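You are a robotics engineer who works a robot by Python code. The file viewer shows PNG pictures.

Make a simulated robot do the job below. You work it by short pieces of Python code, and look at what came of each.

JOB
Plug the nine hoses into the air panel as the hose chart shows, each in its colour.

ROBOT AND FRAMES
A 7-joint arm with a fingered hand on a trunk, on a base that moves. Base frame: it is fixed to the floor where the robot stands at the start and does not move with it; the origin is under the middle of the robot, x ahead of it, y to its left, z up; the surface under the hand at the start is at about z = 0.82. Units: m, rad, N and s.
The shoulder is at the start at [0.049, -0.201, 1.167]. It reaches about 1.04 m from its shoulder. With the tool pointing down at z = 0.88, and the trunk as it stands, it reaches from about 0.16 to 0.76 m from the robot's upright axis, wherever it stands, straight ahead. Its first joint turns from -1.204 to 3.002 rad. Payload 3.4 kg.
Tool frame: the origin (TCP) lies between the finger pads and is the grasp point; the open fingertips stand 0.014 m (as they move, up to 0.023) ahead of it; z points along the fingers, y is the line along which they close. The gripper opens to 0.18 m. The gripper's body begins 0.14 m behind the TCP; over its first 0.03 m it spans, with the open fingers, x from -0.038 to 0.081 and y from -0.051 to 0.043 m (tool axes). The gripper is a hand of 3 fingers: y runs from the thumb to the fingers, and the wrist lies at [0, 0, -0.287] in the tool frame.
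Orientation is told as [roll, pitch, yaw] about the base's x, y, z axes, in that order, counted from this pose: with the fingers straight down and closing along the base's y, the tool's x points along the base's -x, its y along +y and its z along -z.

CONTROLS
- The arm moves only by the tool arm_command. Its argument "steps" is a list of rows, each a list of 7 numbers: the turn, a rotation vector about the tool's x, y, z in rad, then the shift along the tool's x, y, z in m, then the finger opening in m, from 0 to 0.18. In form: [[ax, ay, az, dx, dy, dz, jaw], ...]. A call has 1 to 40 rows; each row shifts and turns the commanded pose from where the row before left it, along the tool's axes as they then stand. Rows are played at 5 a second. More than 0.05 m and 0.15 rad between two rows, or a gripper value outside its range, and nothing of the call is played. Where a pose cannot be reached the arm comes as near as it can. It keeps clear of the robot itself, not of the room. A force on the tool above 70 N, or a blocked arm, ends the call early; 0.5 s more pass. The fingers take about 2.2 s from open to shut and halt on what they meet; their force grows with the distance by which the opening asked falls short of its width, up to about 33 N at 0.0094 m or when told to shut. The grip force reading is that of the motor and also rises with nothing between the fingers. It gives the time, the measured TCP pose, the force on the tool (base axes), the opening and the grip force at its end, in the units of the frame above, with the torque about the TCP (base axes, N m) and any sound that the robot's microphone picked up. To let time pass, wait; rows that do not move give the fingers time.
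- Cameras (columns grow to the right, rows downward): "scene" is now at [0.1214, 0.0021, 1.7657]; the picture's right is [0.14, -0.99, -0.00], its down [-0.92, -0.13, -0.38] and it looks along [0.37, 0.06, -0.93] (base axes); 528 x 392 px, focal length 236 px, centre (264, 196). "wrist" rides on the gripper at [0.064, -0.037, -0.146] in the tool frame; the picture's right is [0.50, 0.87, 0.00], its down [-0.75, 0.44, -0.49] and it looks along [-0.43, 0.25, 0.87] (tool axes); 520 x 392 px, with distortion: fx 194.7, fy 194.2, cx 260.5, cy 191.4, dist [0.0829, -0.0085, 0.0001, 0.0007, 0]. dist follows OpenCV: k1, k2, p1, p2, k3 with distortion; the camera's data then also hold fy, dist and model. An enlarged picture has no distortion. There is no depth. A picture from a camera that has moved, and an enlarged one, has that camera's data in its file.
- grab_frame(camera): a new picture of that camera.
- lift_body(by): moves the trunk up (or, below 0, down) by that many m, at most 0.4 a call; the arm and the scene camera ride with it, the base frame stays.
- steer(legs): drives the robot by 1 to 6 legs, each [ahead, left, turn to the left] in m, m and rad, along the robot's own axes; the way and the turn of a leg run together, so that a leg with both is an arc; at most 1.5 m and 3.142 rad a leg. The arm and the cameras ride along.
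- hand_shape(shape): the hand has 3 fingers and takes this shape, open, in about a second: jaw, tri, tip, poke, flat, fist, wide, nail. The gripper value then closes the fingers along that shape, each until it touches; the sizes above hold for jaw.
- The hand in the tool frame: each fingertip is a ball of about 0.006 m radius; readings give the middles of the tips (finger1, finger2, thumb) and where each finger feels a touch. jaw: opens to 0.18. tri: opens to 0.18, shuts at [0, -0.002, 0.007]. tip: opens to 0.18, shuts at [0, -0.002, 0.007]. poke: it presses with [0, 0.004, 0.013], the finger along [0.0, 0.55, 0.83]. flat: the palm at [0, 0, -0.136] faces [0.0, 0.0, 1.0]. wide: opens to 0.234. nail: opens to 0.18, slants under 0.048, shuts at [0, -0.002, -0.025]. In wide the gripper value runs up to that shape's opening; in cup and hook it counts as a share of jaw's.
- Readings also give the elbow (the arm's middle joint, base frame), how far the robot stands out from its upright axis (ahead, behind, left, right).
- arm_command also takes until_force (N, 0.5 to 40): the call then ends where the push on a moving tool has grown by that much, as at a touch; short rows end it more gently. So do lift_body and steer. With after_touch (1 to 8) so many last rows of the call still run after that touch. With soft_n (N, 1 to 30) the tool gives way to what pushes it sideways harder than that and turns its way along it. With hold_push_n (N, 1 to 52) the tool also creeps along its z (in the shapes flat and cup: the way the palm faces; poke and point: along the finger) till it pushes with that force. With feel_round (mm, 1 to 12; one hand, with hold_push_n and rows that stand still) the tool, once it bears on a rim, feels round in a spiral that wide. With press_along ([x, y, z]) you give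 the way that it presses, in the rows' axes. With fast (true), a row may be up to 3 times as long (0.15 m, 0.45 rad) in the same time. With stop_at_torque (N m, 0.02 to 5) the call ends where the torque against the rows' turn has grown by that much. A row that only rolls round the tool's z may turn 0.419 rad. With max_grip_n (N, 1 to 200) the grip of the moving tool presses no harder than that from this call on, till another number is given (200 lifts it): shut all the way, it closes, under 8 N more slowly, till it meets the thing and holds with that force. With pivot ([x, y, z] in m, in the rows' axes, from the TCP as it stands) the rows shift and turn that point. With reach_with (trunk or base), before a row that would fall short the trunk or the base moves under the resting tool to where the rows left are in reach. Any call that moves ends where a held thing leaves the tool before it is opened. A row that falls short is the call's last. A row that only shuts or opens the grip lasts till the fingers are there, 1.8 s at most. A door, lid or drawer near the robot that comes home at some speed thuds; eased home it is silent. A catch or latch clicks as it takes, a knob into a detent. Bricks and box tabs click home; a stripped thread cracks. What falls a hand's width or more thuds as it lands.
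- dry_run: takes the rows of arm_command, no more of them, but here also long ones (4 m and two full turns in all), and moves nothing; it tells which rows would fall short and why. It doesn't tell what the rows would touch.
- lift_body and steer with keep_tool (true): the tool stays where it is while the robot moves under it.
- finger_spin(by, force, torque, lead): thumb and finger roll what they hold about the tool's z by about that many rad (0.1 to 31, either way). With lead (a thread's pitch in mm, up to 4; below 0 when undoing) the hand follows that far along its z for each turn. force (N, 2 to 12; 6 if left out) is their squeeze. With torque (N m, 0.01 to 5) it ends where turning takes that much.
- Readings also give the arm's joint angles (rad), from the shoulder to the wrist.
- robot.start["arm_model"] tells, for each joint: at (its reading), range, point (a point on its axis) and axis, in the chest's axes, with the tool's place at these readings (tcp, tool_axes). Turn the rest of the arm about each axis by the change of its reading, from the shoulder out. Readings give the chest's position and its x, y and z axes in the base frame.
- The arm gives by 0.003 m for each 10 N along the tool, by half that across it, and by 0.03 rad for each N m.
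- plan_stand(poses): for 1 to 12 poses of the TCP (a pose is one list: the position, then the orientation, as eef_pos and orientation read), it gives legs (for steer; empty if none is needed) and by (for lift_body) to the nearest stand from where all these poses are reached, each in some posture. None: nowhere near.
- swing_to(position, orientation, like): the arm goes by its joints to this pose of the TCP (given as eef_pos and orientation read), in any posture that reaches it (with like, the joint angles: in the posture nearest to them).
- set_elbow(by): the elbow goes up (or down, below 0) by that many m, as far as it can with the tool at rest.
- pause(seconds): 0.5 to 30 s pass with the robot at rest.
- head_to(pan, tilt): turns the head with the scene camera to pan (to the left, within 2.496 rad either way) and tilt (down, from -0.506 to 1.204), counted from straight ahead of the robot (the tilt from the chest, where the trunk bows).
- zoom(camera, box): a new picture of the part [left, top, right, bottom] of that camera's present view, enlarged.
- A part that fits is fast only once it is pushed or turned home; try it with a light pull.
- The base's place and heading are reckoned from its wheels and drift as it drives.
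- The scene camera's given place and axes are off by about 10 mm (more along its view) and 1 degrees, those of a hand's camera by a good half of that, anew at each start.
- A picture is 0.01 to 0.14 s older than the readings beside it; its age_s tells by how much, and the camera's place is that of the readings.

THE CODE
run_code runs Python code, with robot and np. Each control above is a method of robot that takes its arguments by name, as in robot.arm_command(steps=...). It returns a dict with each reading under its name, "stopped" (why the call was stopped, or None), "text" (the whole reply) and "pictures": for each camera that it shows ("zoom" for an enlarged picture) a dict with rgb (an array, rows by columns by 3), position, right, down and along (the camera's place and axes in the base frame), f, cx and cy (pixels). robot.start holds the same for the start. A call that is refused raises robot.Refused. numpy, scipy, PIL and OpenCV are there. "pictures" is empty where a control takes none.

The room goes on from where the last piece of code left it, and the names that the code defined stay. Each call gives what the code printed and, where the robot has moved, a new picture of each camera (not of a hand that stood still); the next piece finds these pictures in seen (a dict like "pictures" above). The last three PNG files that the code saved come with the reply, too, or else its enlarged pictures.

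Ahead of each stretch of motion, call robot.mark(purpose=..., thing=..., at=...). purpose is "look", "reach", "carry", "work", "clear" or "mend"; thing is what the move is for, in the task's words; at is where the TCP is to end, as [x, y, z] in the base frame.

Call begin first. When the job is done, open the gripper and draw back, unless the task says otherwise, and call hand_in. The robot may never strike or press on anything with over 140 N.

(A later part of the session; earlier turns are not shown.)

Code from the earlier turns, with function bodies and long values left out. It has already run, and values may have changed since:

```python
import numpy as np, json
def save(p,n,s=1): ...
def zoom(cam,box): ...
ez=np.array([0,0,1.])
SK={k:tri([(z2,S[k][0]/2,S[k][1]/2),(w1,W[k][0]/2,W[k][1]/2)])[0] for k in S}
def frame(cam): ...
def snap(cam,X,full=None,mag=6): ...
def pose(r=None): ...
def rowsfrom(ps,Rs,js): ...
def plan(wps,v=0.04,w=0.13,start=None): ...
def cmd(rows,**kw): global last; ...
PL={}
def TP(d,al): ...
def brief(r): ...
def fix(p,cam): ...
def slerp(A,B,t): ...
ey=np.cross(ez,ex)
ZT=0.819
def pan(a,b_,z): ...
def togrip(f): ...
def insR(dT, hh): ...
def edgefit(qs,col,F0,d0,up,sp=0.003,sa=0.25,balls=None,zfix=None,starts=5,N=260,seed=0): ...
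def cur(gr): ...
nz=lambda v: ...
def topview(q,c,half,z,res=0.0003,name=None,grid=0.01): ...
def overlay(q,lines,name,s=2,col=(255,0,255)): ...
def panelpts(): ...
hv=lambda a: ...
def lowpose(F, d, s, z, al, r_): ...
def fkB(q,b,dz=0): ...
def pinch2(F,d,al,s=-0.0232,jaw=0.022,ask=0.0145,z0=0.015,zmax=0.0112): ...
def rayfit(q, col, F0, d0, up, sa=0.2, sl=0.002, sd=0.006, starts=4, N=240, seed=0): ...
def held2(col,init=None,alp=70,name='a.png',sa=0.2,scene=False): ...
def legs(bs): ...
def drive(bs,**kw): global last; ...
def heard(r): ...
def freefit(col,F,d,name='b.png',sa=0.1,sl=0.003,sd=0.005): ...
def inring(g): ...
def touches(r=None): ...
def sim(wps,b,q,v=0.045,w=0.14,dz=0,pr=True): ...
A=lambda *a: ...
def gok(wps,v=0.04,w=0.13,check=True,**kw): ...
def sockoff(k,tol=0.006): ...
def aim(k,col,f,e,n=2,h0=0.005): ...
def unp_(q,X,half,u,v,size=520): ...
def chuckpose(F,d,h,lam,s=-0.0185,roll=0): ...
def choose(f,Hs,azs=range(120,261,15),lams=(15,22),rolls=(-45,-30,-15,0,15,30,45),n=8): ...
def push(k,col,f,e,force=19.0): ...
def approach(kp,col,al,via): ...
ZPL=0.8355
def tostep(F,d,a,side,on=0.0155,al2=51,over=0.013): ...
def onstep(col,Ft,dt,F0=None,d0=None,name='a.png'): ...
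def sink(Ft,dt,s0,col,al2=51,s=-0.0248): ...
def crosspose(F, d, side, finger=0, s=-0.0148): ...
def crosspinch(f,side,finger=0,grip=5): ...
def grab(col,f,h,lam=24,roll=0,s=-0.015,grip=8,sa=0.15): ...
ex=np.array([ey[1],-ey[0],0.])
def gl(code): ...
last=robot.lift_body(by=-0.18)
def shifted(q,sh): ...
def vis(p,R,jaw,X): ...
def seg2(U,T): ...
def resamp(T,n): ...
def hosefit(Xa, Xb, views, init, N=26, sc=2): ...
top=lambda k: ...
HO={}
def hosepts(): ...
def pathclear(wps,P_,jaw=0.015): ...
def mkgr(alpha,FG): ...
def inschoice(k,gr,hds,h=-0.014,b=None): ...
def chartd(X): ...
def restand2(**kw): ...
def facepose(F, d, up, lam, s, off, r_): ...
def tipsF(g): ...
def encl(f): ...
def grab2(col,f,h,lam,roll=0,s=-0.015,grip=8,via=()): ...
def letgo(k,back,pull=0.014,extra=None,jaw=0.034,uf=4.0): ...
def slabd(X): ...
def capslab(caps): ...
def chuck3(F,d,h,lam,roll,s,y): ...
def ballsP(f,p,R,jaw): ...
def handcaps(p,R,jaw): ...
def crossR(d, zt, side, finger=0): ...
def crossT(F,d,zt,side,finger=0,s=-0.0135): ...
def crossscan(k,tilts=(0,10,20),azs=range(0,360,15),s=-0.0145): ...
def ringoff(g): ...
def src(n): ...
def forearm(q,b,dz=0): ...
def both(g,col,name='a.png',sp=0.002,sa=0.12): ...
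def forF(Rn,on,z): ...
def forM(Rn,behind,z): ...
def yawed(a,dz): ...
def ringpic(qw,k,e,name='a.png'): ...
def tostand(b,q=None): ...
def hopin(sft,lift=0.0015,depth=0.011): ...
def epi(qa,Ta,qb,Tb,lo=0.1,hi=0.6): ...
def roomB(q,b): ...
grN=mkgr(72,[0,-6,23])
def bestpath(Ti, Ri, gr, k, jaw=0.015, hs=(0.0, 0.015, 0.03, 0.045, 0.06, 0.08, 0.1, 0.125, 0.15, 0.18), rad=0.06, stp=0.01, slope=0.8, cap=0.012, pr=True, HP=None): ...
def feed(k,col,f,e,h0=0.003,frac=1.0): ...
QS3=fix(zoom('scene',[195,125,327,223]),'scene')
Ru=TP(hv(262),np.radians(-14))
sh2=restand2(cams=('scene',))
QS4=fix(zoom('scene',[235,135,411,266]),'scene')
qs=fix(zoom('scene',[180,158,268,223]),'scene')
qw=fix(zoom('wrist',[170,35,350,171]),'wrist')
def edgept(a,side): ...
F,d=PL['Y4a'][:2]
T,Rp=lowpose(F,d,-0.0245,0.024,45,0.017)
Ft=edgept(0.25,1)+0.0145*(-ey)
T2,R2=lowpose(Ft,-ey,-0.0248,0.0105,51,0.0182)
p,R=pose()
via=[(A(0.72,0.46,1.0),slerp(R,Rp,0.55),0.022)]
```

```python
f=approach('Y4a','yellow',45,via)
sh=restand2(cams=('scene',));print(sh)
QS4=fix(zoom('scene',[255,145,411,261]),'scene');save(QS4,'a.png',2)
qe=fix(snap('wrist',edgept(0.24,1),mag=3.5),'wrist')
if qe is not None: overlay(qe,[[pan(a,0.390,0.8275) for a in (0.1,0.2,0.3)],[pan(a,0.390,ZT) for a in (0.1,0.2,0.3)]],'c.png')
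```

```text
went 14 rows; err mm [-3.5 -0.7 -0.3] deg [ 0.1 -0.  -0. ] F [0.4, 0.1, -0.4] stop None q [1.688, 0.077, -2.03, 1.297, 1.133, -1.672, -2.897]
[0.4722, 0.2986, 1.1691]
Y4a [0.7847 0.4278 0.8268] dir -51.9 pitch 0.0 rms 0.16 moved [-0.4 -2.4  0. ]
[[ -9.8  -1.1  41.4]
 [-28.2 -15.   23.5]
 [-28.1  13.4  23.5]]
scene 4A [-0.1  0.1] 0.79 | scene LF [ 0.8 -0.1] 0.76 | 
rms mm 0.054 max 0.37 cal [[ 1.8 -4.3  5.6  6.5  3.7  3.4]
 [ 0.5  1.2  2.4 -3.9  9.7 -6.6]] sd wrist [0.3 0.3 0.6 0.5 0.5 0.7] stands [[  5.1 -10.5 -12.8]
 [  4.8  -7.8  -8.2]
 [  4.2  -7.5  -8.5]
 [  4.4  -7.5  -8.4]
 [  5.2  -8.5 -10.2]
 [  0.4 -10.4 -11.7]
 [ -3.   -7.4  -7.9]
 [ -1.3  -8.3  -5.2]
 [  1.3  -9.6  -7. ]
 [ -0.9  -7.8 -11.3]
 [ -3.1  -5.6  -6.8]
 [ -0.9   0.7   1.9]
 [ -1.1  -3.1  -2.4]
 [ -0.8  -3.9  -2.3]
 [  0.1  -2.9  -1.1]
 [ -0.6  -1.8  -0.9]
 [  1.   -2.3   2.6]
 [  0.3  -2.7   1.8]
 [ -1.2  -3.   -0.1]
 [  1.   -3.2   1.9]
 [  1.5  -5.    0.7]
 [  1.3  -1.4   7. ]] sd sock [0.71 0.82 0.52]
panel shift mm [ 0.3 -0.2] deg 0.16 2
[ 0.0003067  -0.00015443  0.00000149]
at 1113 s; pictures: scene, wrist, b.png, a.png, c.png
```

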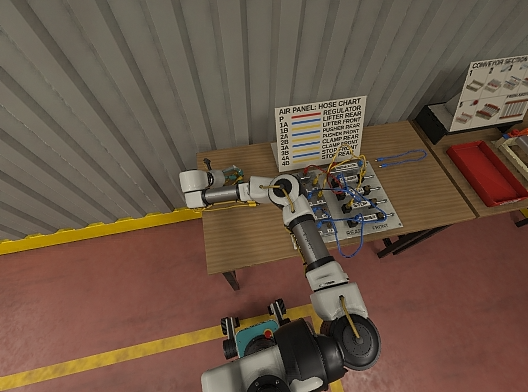

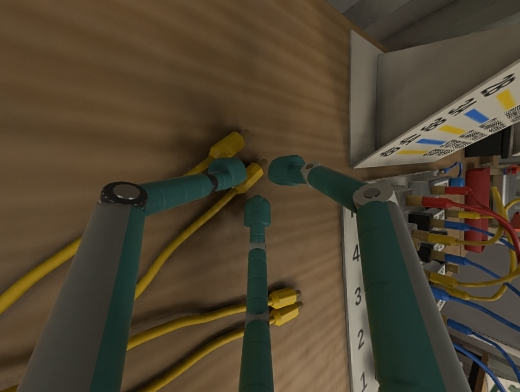

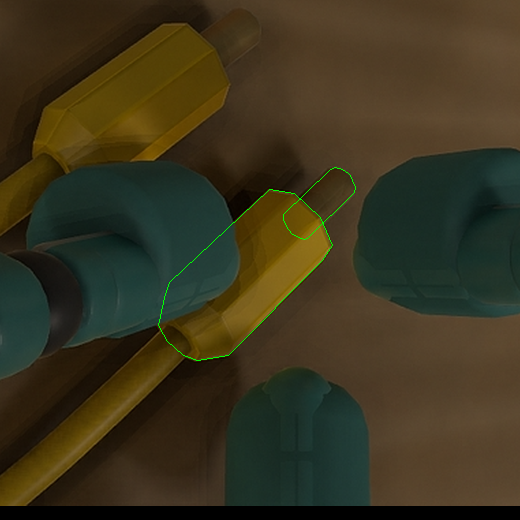

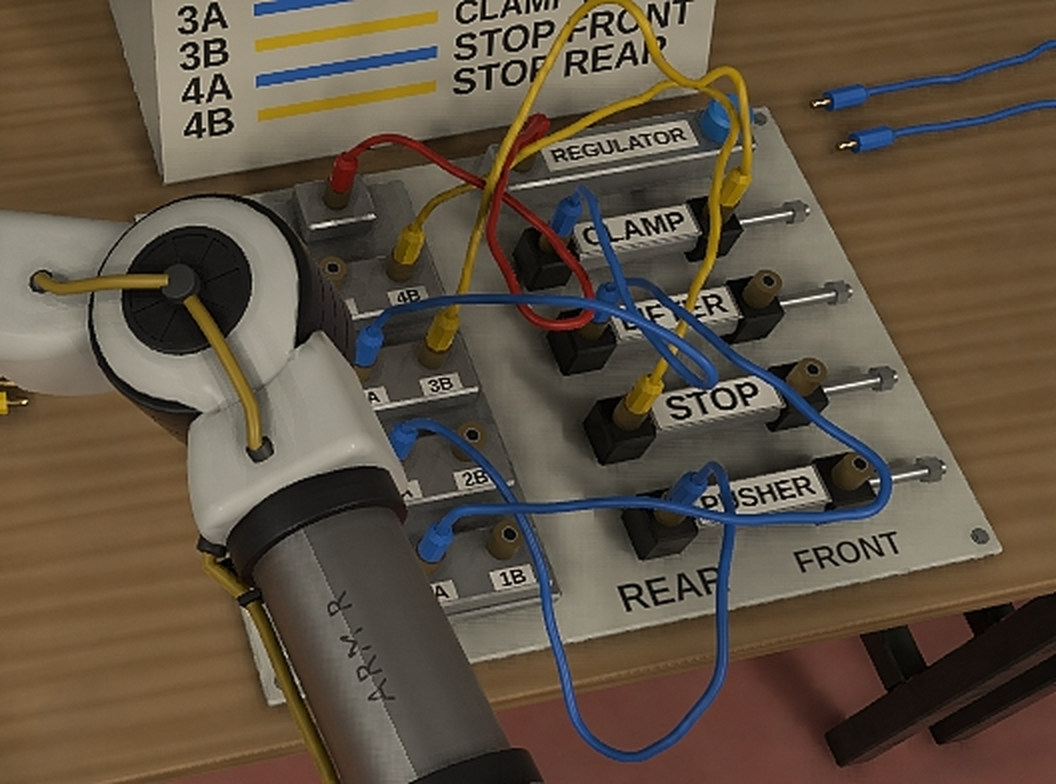

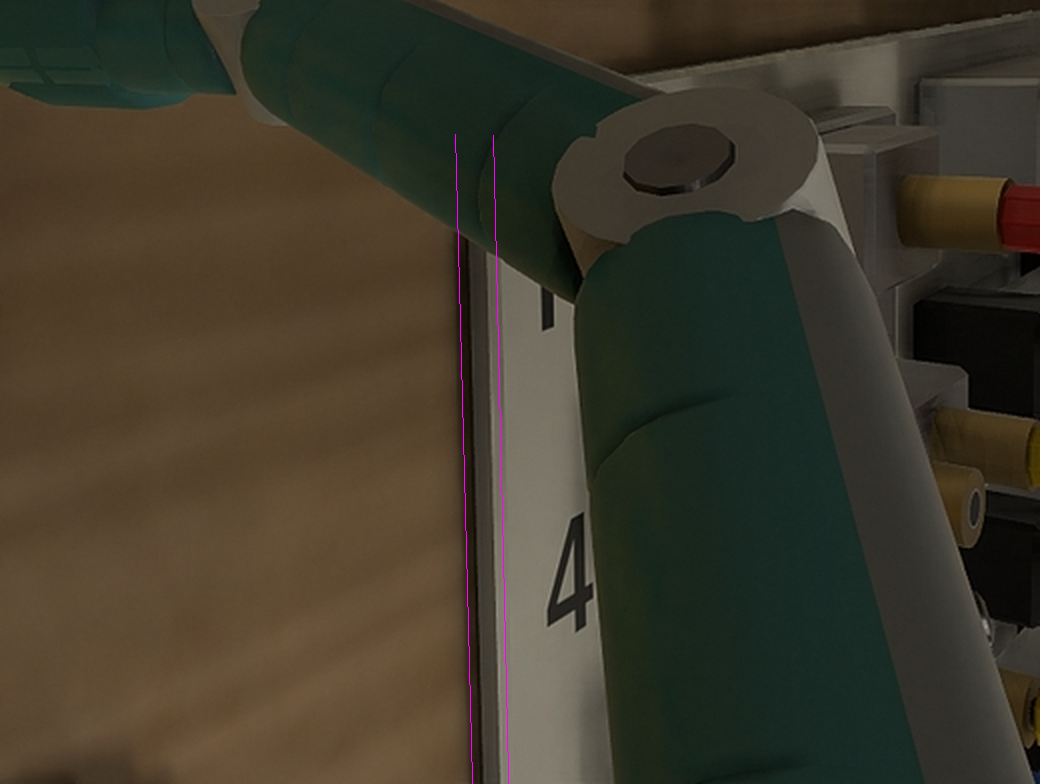

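```python
import inspect,textwrap
exec(inspect.getsource(hosefit).replace('*250','*sm').replace('sc=2)','sc=2,sm=110)'))
q3_=shifted(QS3,sh2+sh)
TR={'1A':(('1A','LR'),[(219,515),(216,495),(230,490),(270,495),(330,498),(380,508),(430,533),(490,543),(550,551),(595,540),(610,510),(595,475),(570,435),(555,395),(528,365),(517,325),(520,307),(530,315)],
 [(440,530),(450,515),(475,510),(540,507),(620,504),(680,512),(750,520),(820,518),(870,510),(886,487),(872,455),(830,425),(780,385),(730,350),(690,315),(650,288),(622,283),(610,290)]),
'2A':(('2A','PR'),[(233,415),(235,402),(250,445),(268,510),(277,600),(273,700),(275,760),(292,780),(330,755),(375,705),(405,640),(430,590),(470,550),(500,515),(513,508),(519,525)],
 [(407,432),(420,426),(460,443),(500,480),(528,530),(545,590),(555,650),(575,715),(610,750),(650,752),(695,720),(720,665),(724,590),(728,520),(722,475),(710,467),(698,478)]),
'3A':(('3A','CR'),[(250,305),(252,278),(275,267),(320,267),(360,277),(410,315),(445,360),(464,392),(455,340),(460,270),(478,220),(500,200),(525,210),(535,240)],
 [(372,328),(385,308),(420,301),(500,298),(570,302),(630,316),(680,345),(712,378),(700,382),(665,350),(630,300),(605,240),(592,200),(580,190),(572,200)])}
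HO['1A']=np.array([top('1A'),[0.46,0.12,0.96],[0.45,0.05,0.99],[0.42,-0.04,1.0],[0.44,-0.08,1.01],[0.52,-0.04,1.0],[0.59,-0.01,0.96],top('LR')])
for k_,((ka,kb),t1,t2) in TR.items():
    HO[k_]=hosefit(top(ka),top(kb),[(q3_,t1),(QS4,t2)],list(HO[k_][1:-1]));print(k_,HO[k_][::2].round(3).tolist())
PP=panelpts()
inschoice('PF',grN,range(180,361,20),b=(-0.15,0.05,0.0))
inschoice('2B',grN,range(0,360,20),b=(-0.1,0.1,0.1))
```

```text
rms 0.47 length 0.521
1A [[0.466, 0.143, 0.911], [0.462, 0.129, 0.948], [0.449, 0.096, 0.969], [0.435, 0.068, 0.996], [0.417, 0.035, 1.013], [0.406, -0.004, 1.017], [0.405, -0.046, 1.018], [0.437, -0.065, 1.01], [0.473, -0.045, 1.003], [0.51, -0.029, 0.992], [0.546, -0.009, 0.989], [0.579, -0.006, 0.964], [0.604, -0.006, 0.931]]
rms 0.4 length 0.514
2A [[0.534, 0.147, 0.911], [0.513, 0.137, 0.945], [0.479, 0.119, 0.957], [0.443, 0.105, 0.944], [0.409, 0.099, 0.921], [0.373, 0.097, 0.903], [0.334, 0.088, 0.901], [0.319, 0.067, 0.932], [0.338, 0.041, 0.956], [0.375, 0.027, 0.969], [0.413, 0.012, 0.972], [0.448, -0.005, 0.961], [0.475, -0.015, 0.932]]
rms 0.68 length 0.51
3A [[0.602, 0.151, 0.911], [0.599, 0.14, 0.949], [0.581, 0.121, 0.98], [0.561, 0.098, 1.009], [0.542, 0.067, 1.028], [0.52, 0.035, 1.022], [0.491, 0.012, 1.022], [0.509, 0.017, 1.019], [0.541, 0.023, 0.995], [0.581, 0.025, 0.991], [0.621, 0.021, 0.985], [0.653, 0.012, 0.963], [0.674, 0.002, 0.93]]
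180 panel [20, 19] chart 314 hoses [30, 30, 35, 45, 55, 65] [ 1.5   0.87 -1.4   2.05  1.21 -1.54 -0.93]
200 panel [20, 19] chart 309 hoses [26, 23, 28, 38, 48, 62] [ 1.53  0.92 -1.42  2.04  1.3  -1.42 -1.33]
220 panel [20, 18] chart 304 hoses [29, 23, 27, 35, 45, 59] [ 1.51  0.94 -1.37  1.98  1.42 -1.38 -1.76]
240 panel [20, 18] chart 301 hoses [38, 33, 35, 39, 46, 58] [ 1.93  0.92 -1.88  1.88  1.74 -1.12 -2.22]
260 panel [20, 19] chart 302 hoses [52, 48, 48, 47, 49, 59] [ 1.43  0.87 -1.2   1.77  1.62 -1.52 -2.62]
280 panel [20, 19] chart 305 hoses [69, 65, 62, 58, 55, 63] [ 2.22  0.63 -2.34  1.57  2.36 -1.05  2.98]
300 panel [20, 18] chart 291 hoses [68, 67, 65, 63, 59, 67] [ 2.14  0.57 -2.27  1.44  2.38 -1.22  2.62]
320 panel [20, 17] chart 281 hoses [52, 51, 53, 53, 53, 62] [ 1.89  0.62 -1.85  1.36  2.09 -1.52  2.42]
340 panel [20, 18] chart 280 hoses [40, 38, 41, 44, 48, 59] [ 1.97  0.49 -2.04  1.27  2.2  -1.53  2.03]
360 panel [20, 17] chart 274 hoses [31, 27, 32, 38, 46, 58] [ 1.75  0.51 -1.65  1.27  1.87 -1.79  1.83]
0 panel [8, 0] chart 214 hoses [-9, -2, -6, -7, -9, 3] [ 1.98  0.21 -2.08  1.15  2.29 -1.52  1.9 ]
20 panel [13, 6] chart 217 hoses [-5, 0, 0, -6, -9, 5] [ 1.9   0.2  -1.94  1.15  2.1  -1.64  1.66]
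40 panel [20, 12] chart 228 hoses [-4, -9, -5, 0, -6, 3] [ 1.99  0.12 -2.11  1.17  2.17 -1.57  1.32]
60 panel [12, 8] chart 242 hoses [-2, -6, -10, 0, -5, 4] [ 1.95  0.16 -2.01  1.28  1.98 -1.61  1.1 ]
80 panel [0, -2] chart 243 hoses [-6, -6, -5, 0, -8, 6] [ 2.04  0.15 -2.11  1.41  1.97 -1.5   0.84]
100 panel [-1, -5] chart 238 hoses [-9, -3, 1, -1, -12, 8] [ 2.12  0.14 -2.2   1.55  1.94 -1.36  0.58]
120 panel [8, 4] chart 236 hoses [-9, -9, -9, -8, -11, 10] [ 2.01  0.29 -2.01  1.7   1.67 -1.46  0.38]
140 panel [17, 13] chart 237 hoses [3, -5, -3, 0, -6, 6] [ 2.06  0.35 -2.06  1.82  1.59 -1.34  0.12]
160 panel [18, 16] chart 242 hoses [-4, -9, -4, -4, -3, 3] [ 1.75  0.51 -1.69  1.92  1.31 -1.56 -0.23]
180 panel [12, 7] chart 249 hoses [-3, -6, -7, -4, -7, 4] [ 1.78  0.59 -1.73  1.98  1.3  -1.43 -0.57]
200 panel [8, 0] chart 244 hoses [-8, -7, -6, 0, -6, 6] [ 1.63  0.66 -1.55  2.    1.27 -1.44 -0.99]
220 panel [9, 0] chart 239 hoses [-6, -5, -10, 0, -9, 8] [ 1.69  0.71 -1.61  1.98  1.38 -1.3  -1.39]
240 panel [14, 7] chart 236 hoses [-6, -9, -3, 2, -14, 5] [ 1.57  0.72 -1.43  1.91  1.45 -1.36 -1.85]
260 panel [19, 17] chart 237 hoses [-9, -10, -10, -5, -10, 0] [ 1.63  0.7  -1.49  1.81  1.62 -1.33 -2.29]
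280 panel [20, 17] chart 241 hoses [-9, -8, -9, -3, -1, -3] [ 1.53  0.64 -1.32  1.68  1.66 -1.49 -2.71]
300 panel [16, 10] chart 231 hoses [-7, -7, -10, -8, 5, -3] [ 2.15  0.39 -2.25  1.47  2.43 -1.08  2.87]
320 panel [10, 2] chart 222 hoses [-8, -1, 7, -7, 2, -1] [ 2.04  0.37 -2.12  1.34  2.35 -1.28  2.56]
340 panel [8, -1] chart 220 hoses [-5, -10, -2, -4, -3, 0] [ 1.98  0.3  -2.06  1.23  2.3  -1.43  2.24]
at 1113 s; pictures: none, as the robot has not moved
```

```python
F,d=f[:2]
ok=pinch2(F,d,45,s=-0.0238)
if ok:
    Ft,dt,s0=tostep(F,d,0.245,1,on=0.0145)
    save(zoom('scene',[185,155,317,253]),'b.png',2)
    g=onstep('yellow',Ft,dt)
```

```text
went 1 rows; err mm [ 0.8 -0.1  2. ] deg [-0.  -0.1  0.3] F [0.5, 0.2, -0.6] stop None q [1.674, 0.07, -2.035, 1.264, 1.129, -1.66, -2.904]
went 7 rows; err mm [1.1 0.2 4.5] deg [-0.2  0.  -0.2] F [-0.1, -0.4, 3.2] stop stopped in row 7: the force on the tool changed by as much as was asked; the commanded pose now lies on the row's line, as far along as the tool got q [1.662, 0.072, -2.039, 1.264, 1.115, -1.648, -2.902]
  p [0.7718, 0.4459, 0.8385] F [-0.1, -0.4, 3.2] T [0.03, -0.01, 0.01] w 0.0217 g 0.0
  tipsG [[-0.3, -16.7, 7.2], [15.6, 8.2, 7.4], [-13.7, 8.0, 6.6]]
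  touchG [None, None, [-13.1, 12.7, 13.7]]
  > stopped in row 7: the force on the tool changed by as much as was asked; the commanded pose now lies on the row's line, as far along as the tool got
[[ -5.3   1.3  26.2]
 [-22.7 -14.5   8.4]
 [-23.3  14.8   9.2]]
  p [0.7706, 0.4451, 0.8377] F [0.1, 0.2, 1.1] T [0.03, 0.01, -0.02] w 0.0178 g 3.5
  tipsG [[-0.6, -11.0, 6.0], [12.3, 5.4, 6.1], [-12.7, 7.2, 6.5]]
  > mean force: [0.13, 0.61, 1.29]
  touchG [[-1.9, -9.9, 12.2], [7.6, 6.4, 6.4], [-9.1, 8.3, 9.3]]
[[-10.3   0.2  22.2]
 [-21.8 -12.7  10.6]
 [-22.9  12.3   9. ]]
went 17 rows; err mm [-0.1  0.8 -1.1] deg [ 0.  -0.1 -0.1] F [-0.6, 0.4, 0.3] stop None q [1.726, 0.232, -2.133, 1.337, 1.415, -1.88, -2.501]
  p [0.7027, 0.2775, 0.8482] F [-0.6, 0.4, 0.3] T [-0.01, 0.01, -0.01] w 0.017 g 3.2
  tipsG [[0.7, -9.5, 6.9], [11.6, 6.2, 7.1], [-12.7, 7.2, 6.5]]
  touchG [[-0.5, -5.3, 10.1], [7.3, 6.4, 5.9], [-8.4, 7.6, 6.9]]
scores [21.6, 21.2, 21.2] ang [0. 0. 0.] F [0.7062 0.2538 0.8389] d [ 0.07 -0.99  0.08] moved [1.5 0.3 3.4]
plug along, left, up mm [1.  0.8 2. ] yaw 0.8 pitch 4.7
at 1120 s; pictures: scene, wrist, b.png, a.png
```

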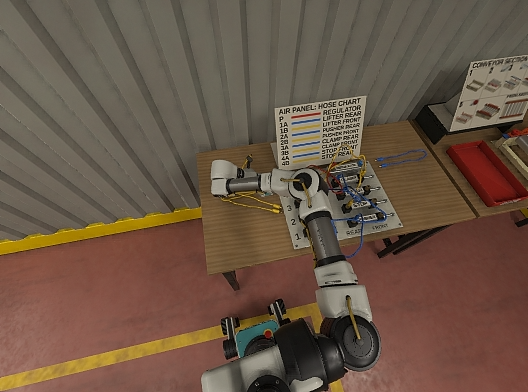

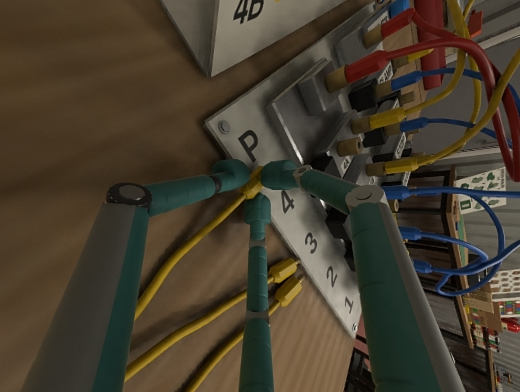

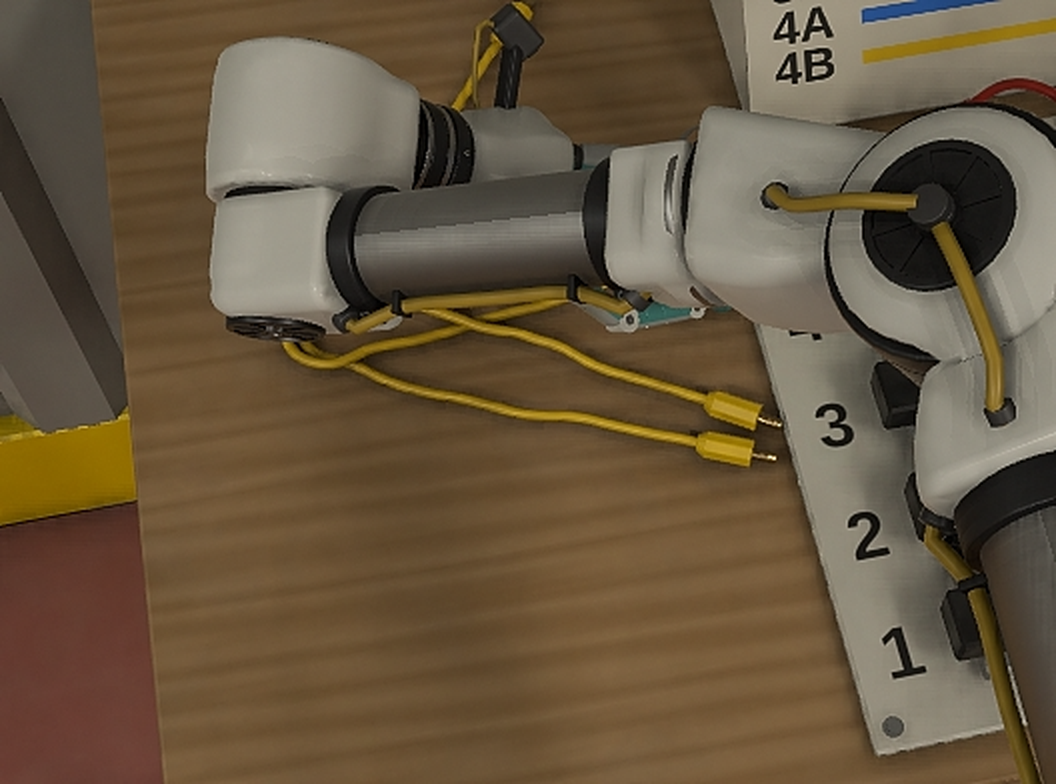

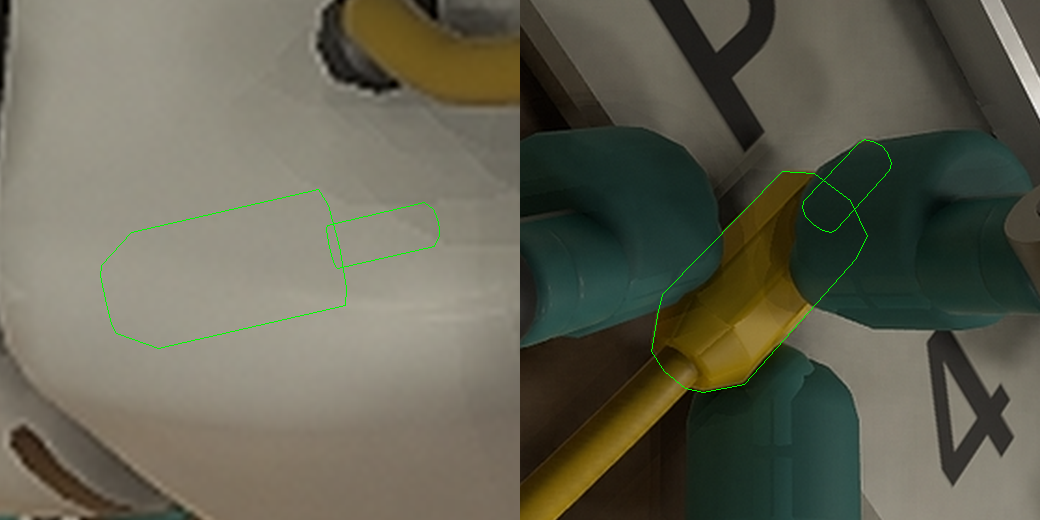

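```python
g=sink(Ft,dt,s0,'yellow',s=-0.0243);print(encl(g))
save(fix(frame('wrist'),'wrist'),'b.png',2)
```

```text
along error mm -0.7
went 5 rows; err mm [0.7 1.5 4.6] deg [ 0.2  0.1 -0. ] F [-0.3, 0.3, 3.2] stop stopped in row 5: the force on the tool changed by as much as was asked; the commanded pose now lies on the row's line, as far along as the tool got q [1.707, 0.223, -2.135, 1.316, 1.405, -1.869, -2.503]
  p [0.7039, 0.2789, 0.8391] F [-0.3, 0.3, 3.2] T [-0.01, 0.0, 0.01] w 0.0255 g 0.0
  tipsG [[0.6, -19.7, 6.6], [16.0, 9.5, 7.2], [-15.9, 8.3, 7.0]]
  touchG [[-0.0, -14.6, 11.0], None, [-15.0, 12.9, 14.0]]
  > stopped in row 5: the force on the tool changed by as much as was asked; the commanded pose now lies on the row's line, as far along as the tool got
scores [29.4, 29.3, 29.3] ang [0.  0.2 0.1] F [0.7057 0.2557 0.836 ] d [ 0.03 -1.    0.05] moved [1.  2.2 0.5]
plug along, left, up mm [-2.2  1.2  0.5] yaw -1.8 pitch 2.6
[[ -5.7  -1.2  31.3]
 [-23.1 -17.1   8.2]
 [-23.5  14.7   9.2]]
7.3
at 1123 s; pictures: scene, wrist, a.png, b.png
```

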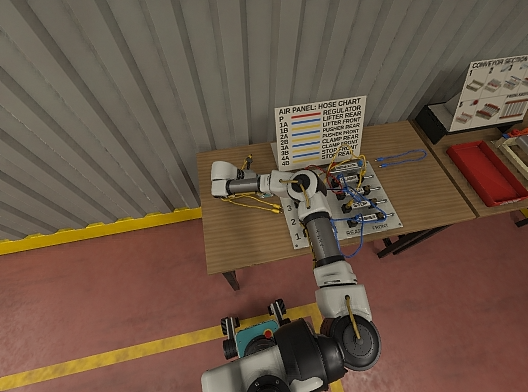

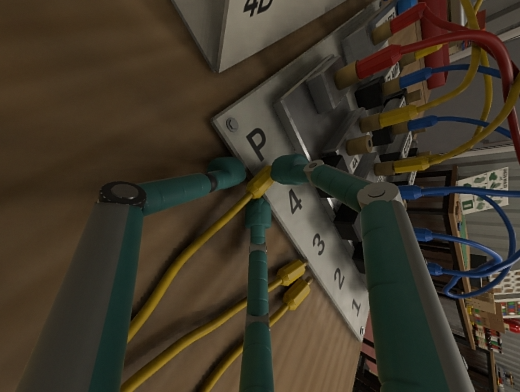

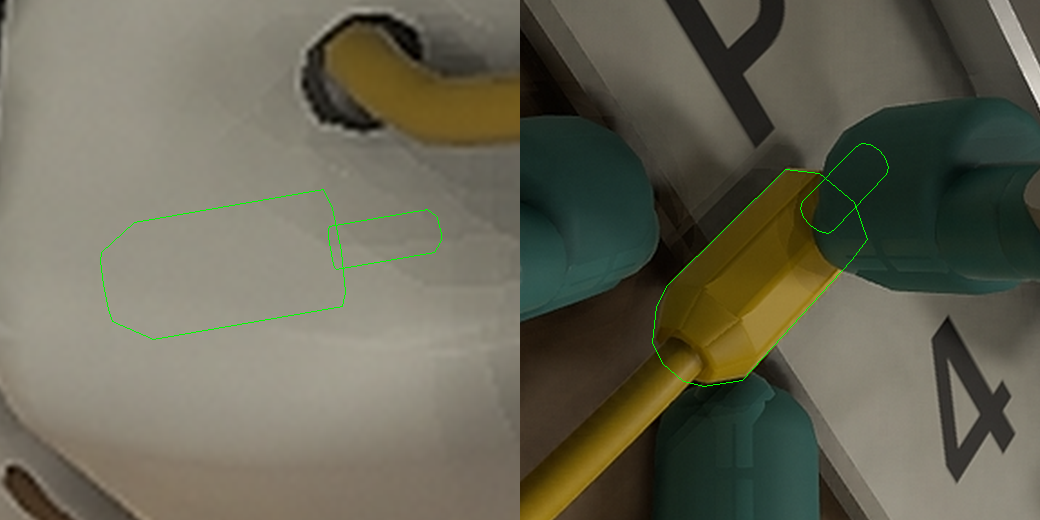

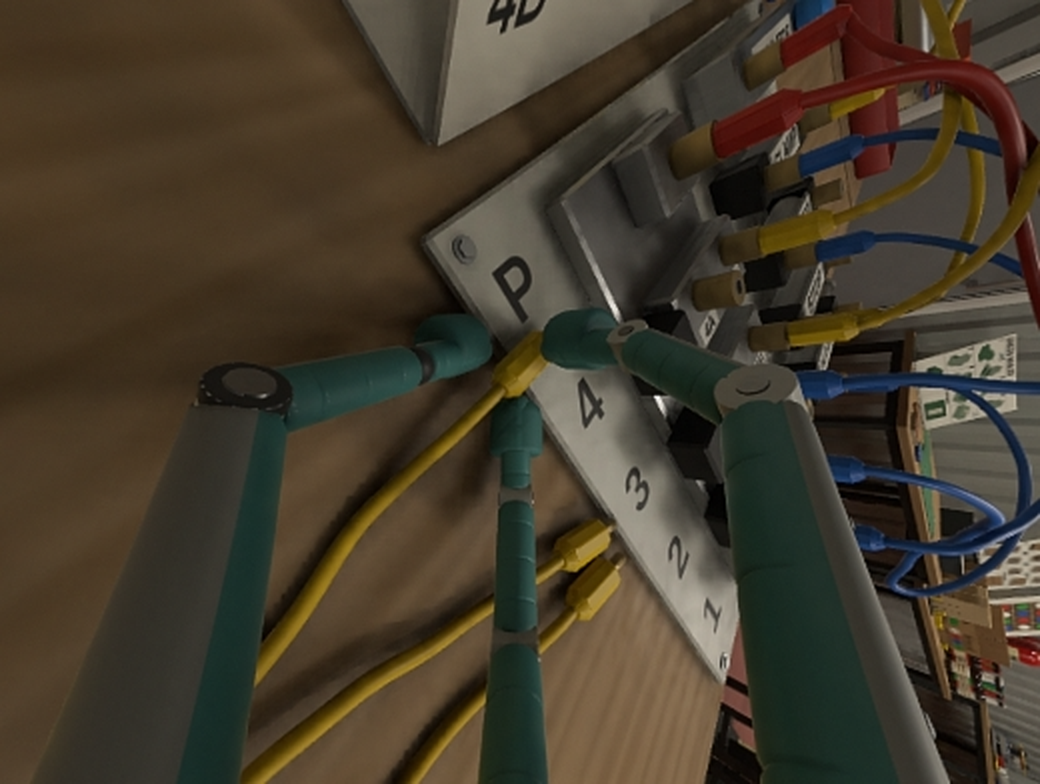

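```python
grE=mkgr(68,[0,-7,23]);Rv=lambda hd,gr_=None:insR((gr_ or grE)[1],hv(hd+180))
b0=np.array(last['robot x, y, heading']);qc=np.array(last['joint angles']);p,R=pose()
WA=[(A(0.706,0.30,0.89),TP(dt,np.radians(42)),0.0),(A(0.71,0.36,1.05),TP(hv(250),np.radians(15)),0.0),(A(0.67,0.40,1.20),Rv(215),0.0),(A(0.61,0.41,1.30),Rv(185),0.0)]
WB=[(A(0.52,0.42,1.30),Rv(155),0.0),(A(0.42,0.42,1.27),TP(hv(128),np.radians(-8)),0.0)]
q=sim(WA,b0,qc);q=sim(WB,b0,q)
b1=A(-0.2,0.1,0.0);p1,R1,_=fkB(q,b1);print(p1)
Ri=Rv(105);Ti=SK['PF']+[0,0,0.016]-Ri@(grE[0]+0.0145*grE[1])
WC=[(A(0.25,-0.14,1.15),TP(hv(110),np.radians(-8)),0.0),(A(0.36,-0.19,1.05),Ri,0.0),(Ti+[-0.02,-0.015,0.04],Ri,0.0),(Ti,Ri,0.0,0.02)]
q=sim(WC,b1,q)
for t in np.linspace(0,1,7): print(fkB(sim(WB,b0,sim(WA,b0,qc,pr=False),pr=False),b0+t*(b1-b0))[0].round(3))
```

```text
17 rows; end [ 2.45  0.56 -1.57  1.66  1.92 -1.77 -0.9   0.    1.41] min margins [0.52 0.67 0.5  0.8  0.94 0.1  0.46] err 0.0 elbow 1.19
8 rows; end [ 2.69  0.51 -1.66  1.84  2.45 -1.84  0.32  0.    1.47] min margins [0.28 0.87 0.91 0.67 0.41 0.11 2.27] err 0.0 elbow 1.42
[0.20225517 0.02500725 1.27001112]
15 rows; end [ 2.05  0.5  -2.09  1.6   1.62 -1.51  0.23  0.    1.29] min margins [0.28 0.9  0.47 0.38 0.44 0.18 2.68] err 0.0 elbow 1.29
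[0.42 0.42 1.27]
[0.384 0.354 1.27 ]
[0.349 0.288 1.27 ]
[0.312 0.222 1.27 ]
[0.276 0.157 1.27 ]
[0.239 0.091 1.27 ]
[0.202 0.025 1.27 ]
at 1123 s; pictures: none, as the robot has not moved
```

```python
p,R=pose()
r=cmd(rowsfrom([p,p-[0,0,0.001]],[R,R],[0,0.0]),max_grip_n=6);brief(r)
gr=togrip(g)
robot.mark(purpose='carry',thing='yellow hose plug to PUSHER FRONT',at=(SK['PF']+[0,0,0.03]).tolist())
p,R=pose()
r=gok([(p+[0,0.003,0.012],R,0.0),WA[0]],v=0.016,check=False,max_grip_n=7);brief(r)
f=held2('yellow',init=cur(mkgr(60,[0,-9,22])),name='b.png');print(encl(f));gr=togrip(f)
if encl(f)>3 and touches()==3:
    r=gok(WA[1:],0.042,0.14,check=False);brief(r);print(heard(r))
    save(zoom('scene',[175,120,351,251]),'a.png',2)
```

```text
p [0.7031, 0.2785, 0.8378] F [0.2, 0.4, 0.6] T [0.02, -0.01, -0.01] w 0.0129 g 5.9
  tipsG [[0.6, -19.7, 6.6], [9.6, 5.7, 6.7], [-8.5, 5.1, 7.0]]
  touchG [[-0.9, -15.5, 10.7], [8.7, 3.1, 8.2], [-4.6, 2.0, 5.5]]
went 4 rows; err mm [-0.7 -0.3 -0.1] deg [-0.   0.1 -0.1] F [0.0, 0.4, -0.6] stop None q [1.834, 0.29, -2.059, 1.41, 1.508, -1.841, -2.52]
  p [0.7053, 0.2997, 0.8899] F [0.0, 0.4, -0.6] T [-0.02, -0.04, 0.0] w 0.0126 g 7.0
  tipsG [[0.0, -17.8, 7.1], [8.2, 4.5, 6.0], [-6.8, 3.6, 5.4]]
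  touchG [[-1.1, -13.8, 7.6], [6.3, 2.0, 4.2], [-4.3, 1.4, 5.6]]
scores [25.2, 24.2, 19.3, 8.6] ang [ 0.   0.3  2.6 20.3] k 0.973 | tilt 62.0 G: F [ -0.  -10.4  23.1] alpha 70.0 side 0.9 ball dist [12.4 11.8  9.6] ball s [-12.5 -21.  -21.5]
7.7
went 15 rows; err mm [ 0.2  0.8 -1.8] deg [-0.2 -0.1  0. ] F [-0.6, -0.9, 0.3] stop None q [2.539, 0.555, -1.7, 1.682, 1.988, -1.679, -0.915]
  p [0.6102, 0.4108, 1.2982] F [-0.6, -0.9, 0.3] T [-0.02, 0.03, 0.0] w 0.0119 g 5.2
  tipsG [[-0.4, -17.0, 6.4], [9.6, 5.8, 6.9], [-6.8, 3.6, 5.4]]
  touchG [[-0.5, -13.0, 7.0], [6.5, 2.6, 5.4], [-2.6, 1.1, 6.2]]
[]
at 1132 s; pictures: scene, wrist, b.png, a.png
```

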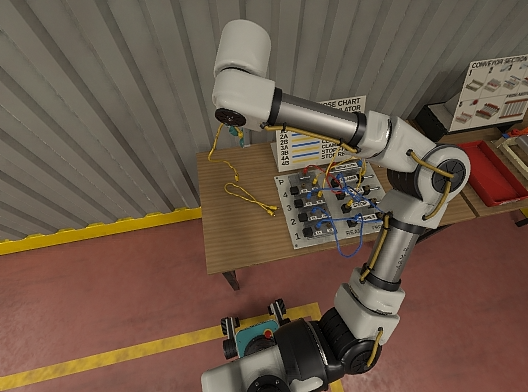

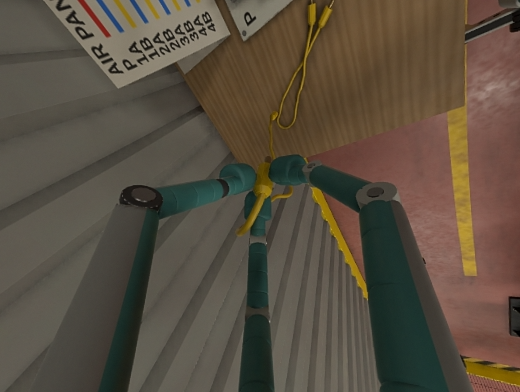

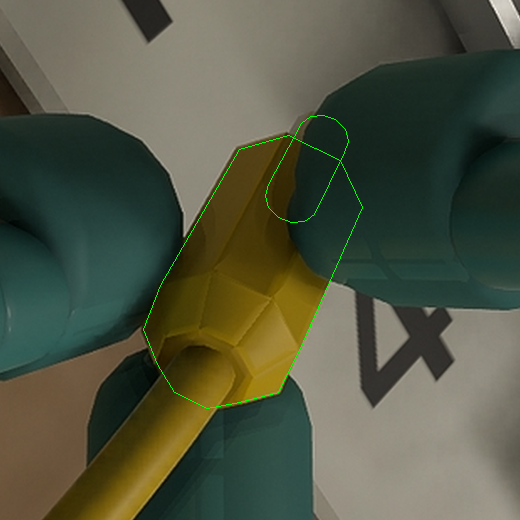

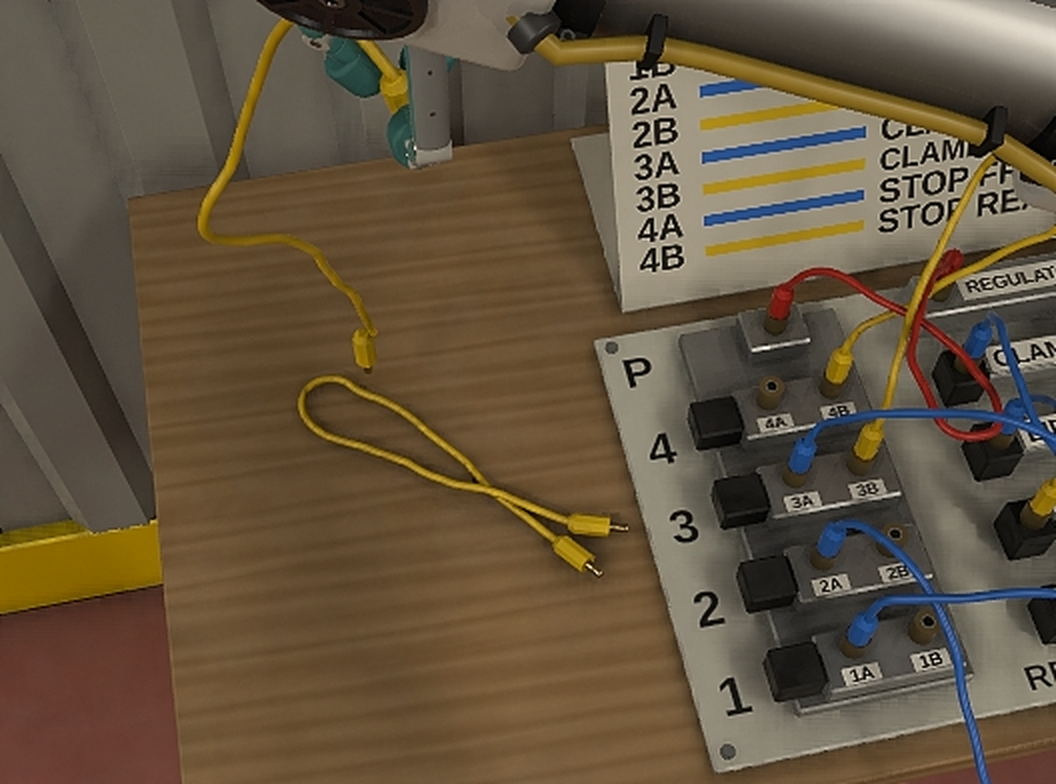

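```python
k='PF'
WB=[(A(0.51,0.43,1.30),Rv(150),0.0),(A(0.39,0.44,1.27),TP(hv(108),np.radians(-4)),0.0)]
r=gok(WB,0.042,0.14,check=False);brief(r)
drive([[-0.23,0.1,0.0]])
if last['gripper_width']>0.006 and not last['stopped']:
    p,R=pose()
    r=gok([(A(0.24,-0.13,1.17),TP(hv(100),np.radians(-8)),0.0),(A(0.33,-0.185,1.07),Rv(95),0.0)],0.04,0.14,check=False);brief(r);print(heard(r))
    qs=fix(zoom('scene',[150,100,370,263]),'scene');save(qs,'b.png',2)
    f=held2('yellow',init=cur(gr));gr=togrip(f)
```

```text
went 11 rows; err mm [ 0.6 -0.8  0.3] deg [ 0.2 -0.1  0.2] F [-0.7, 0.4, 0.4] stop None q [2.733, 0.48, -1.679, 1.841, 2.564, -1.777, 0.695]
  p [0.3906, 0.4392, 1.2703] F [-0.7, 0.4, 0.4] T [0.04, 0.02, -0.02] w 0.0118 g 5.0
  tipsG [[0.6, -17.1, 7.0], [9.6, 5.8, 6.9], [-6.1, 2.8, 6.0]]
  touchG [[-0.3, -14.1, 8.1], [6.1, 1.6, 4.7], [-3.2, 0.8, 6.2]]
base [-0.2309, 0.1027, 0.003] None tcp [0.1451, 0.0515, 1.2711] g 4.9 0.0118
went 10 rows; err mm [ 1.4 -2.2  0.7] deg [-0.1 -0.1 -0. ] F [-0.2, -0.8, -0.8] stop None q [2.372, 0.738, -2.047, 1.943, 1.834, -1.751, 0.429]
  p [0.3314, -0.1872, 1.0707] F [-0.2, -0.8, -0.8] T [0.05, 0.01, -0.01] w 0.0111 g 4.8
  tipsG [[0.6, -17.1, 7.0], [7.9, 6.3, 7.4], [-6.1, 2.8, 6.0]]
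  touchG [[0.4, -13.5, 7.6], [5.2, 2.9, 5.2], [-3.6, 0.4, 5.8]]
[]
scores [30.8, 30.7, 30.7, 30.6] ang [0.  0.1 0.1 0.1] k 0.974 | tilt 16.5 G: F [-3.4 -9.9 25.5] alpha 73.5 side -15.6 ball dist [12.2 11.5 10.9] ball s [-16.2 -24.2 -20.8]
at 1143 s; pictures: scene, wrist, b.png, a.png
```

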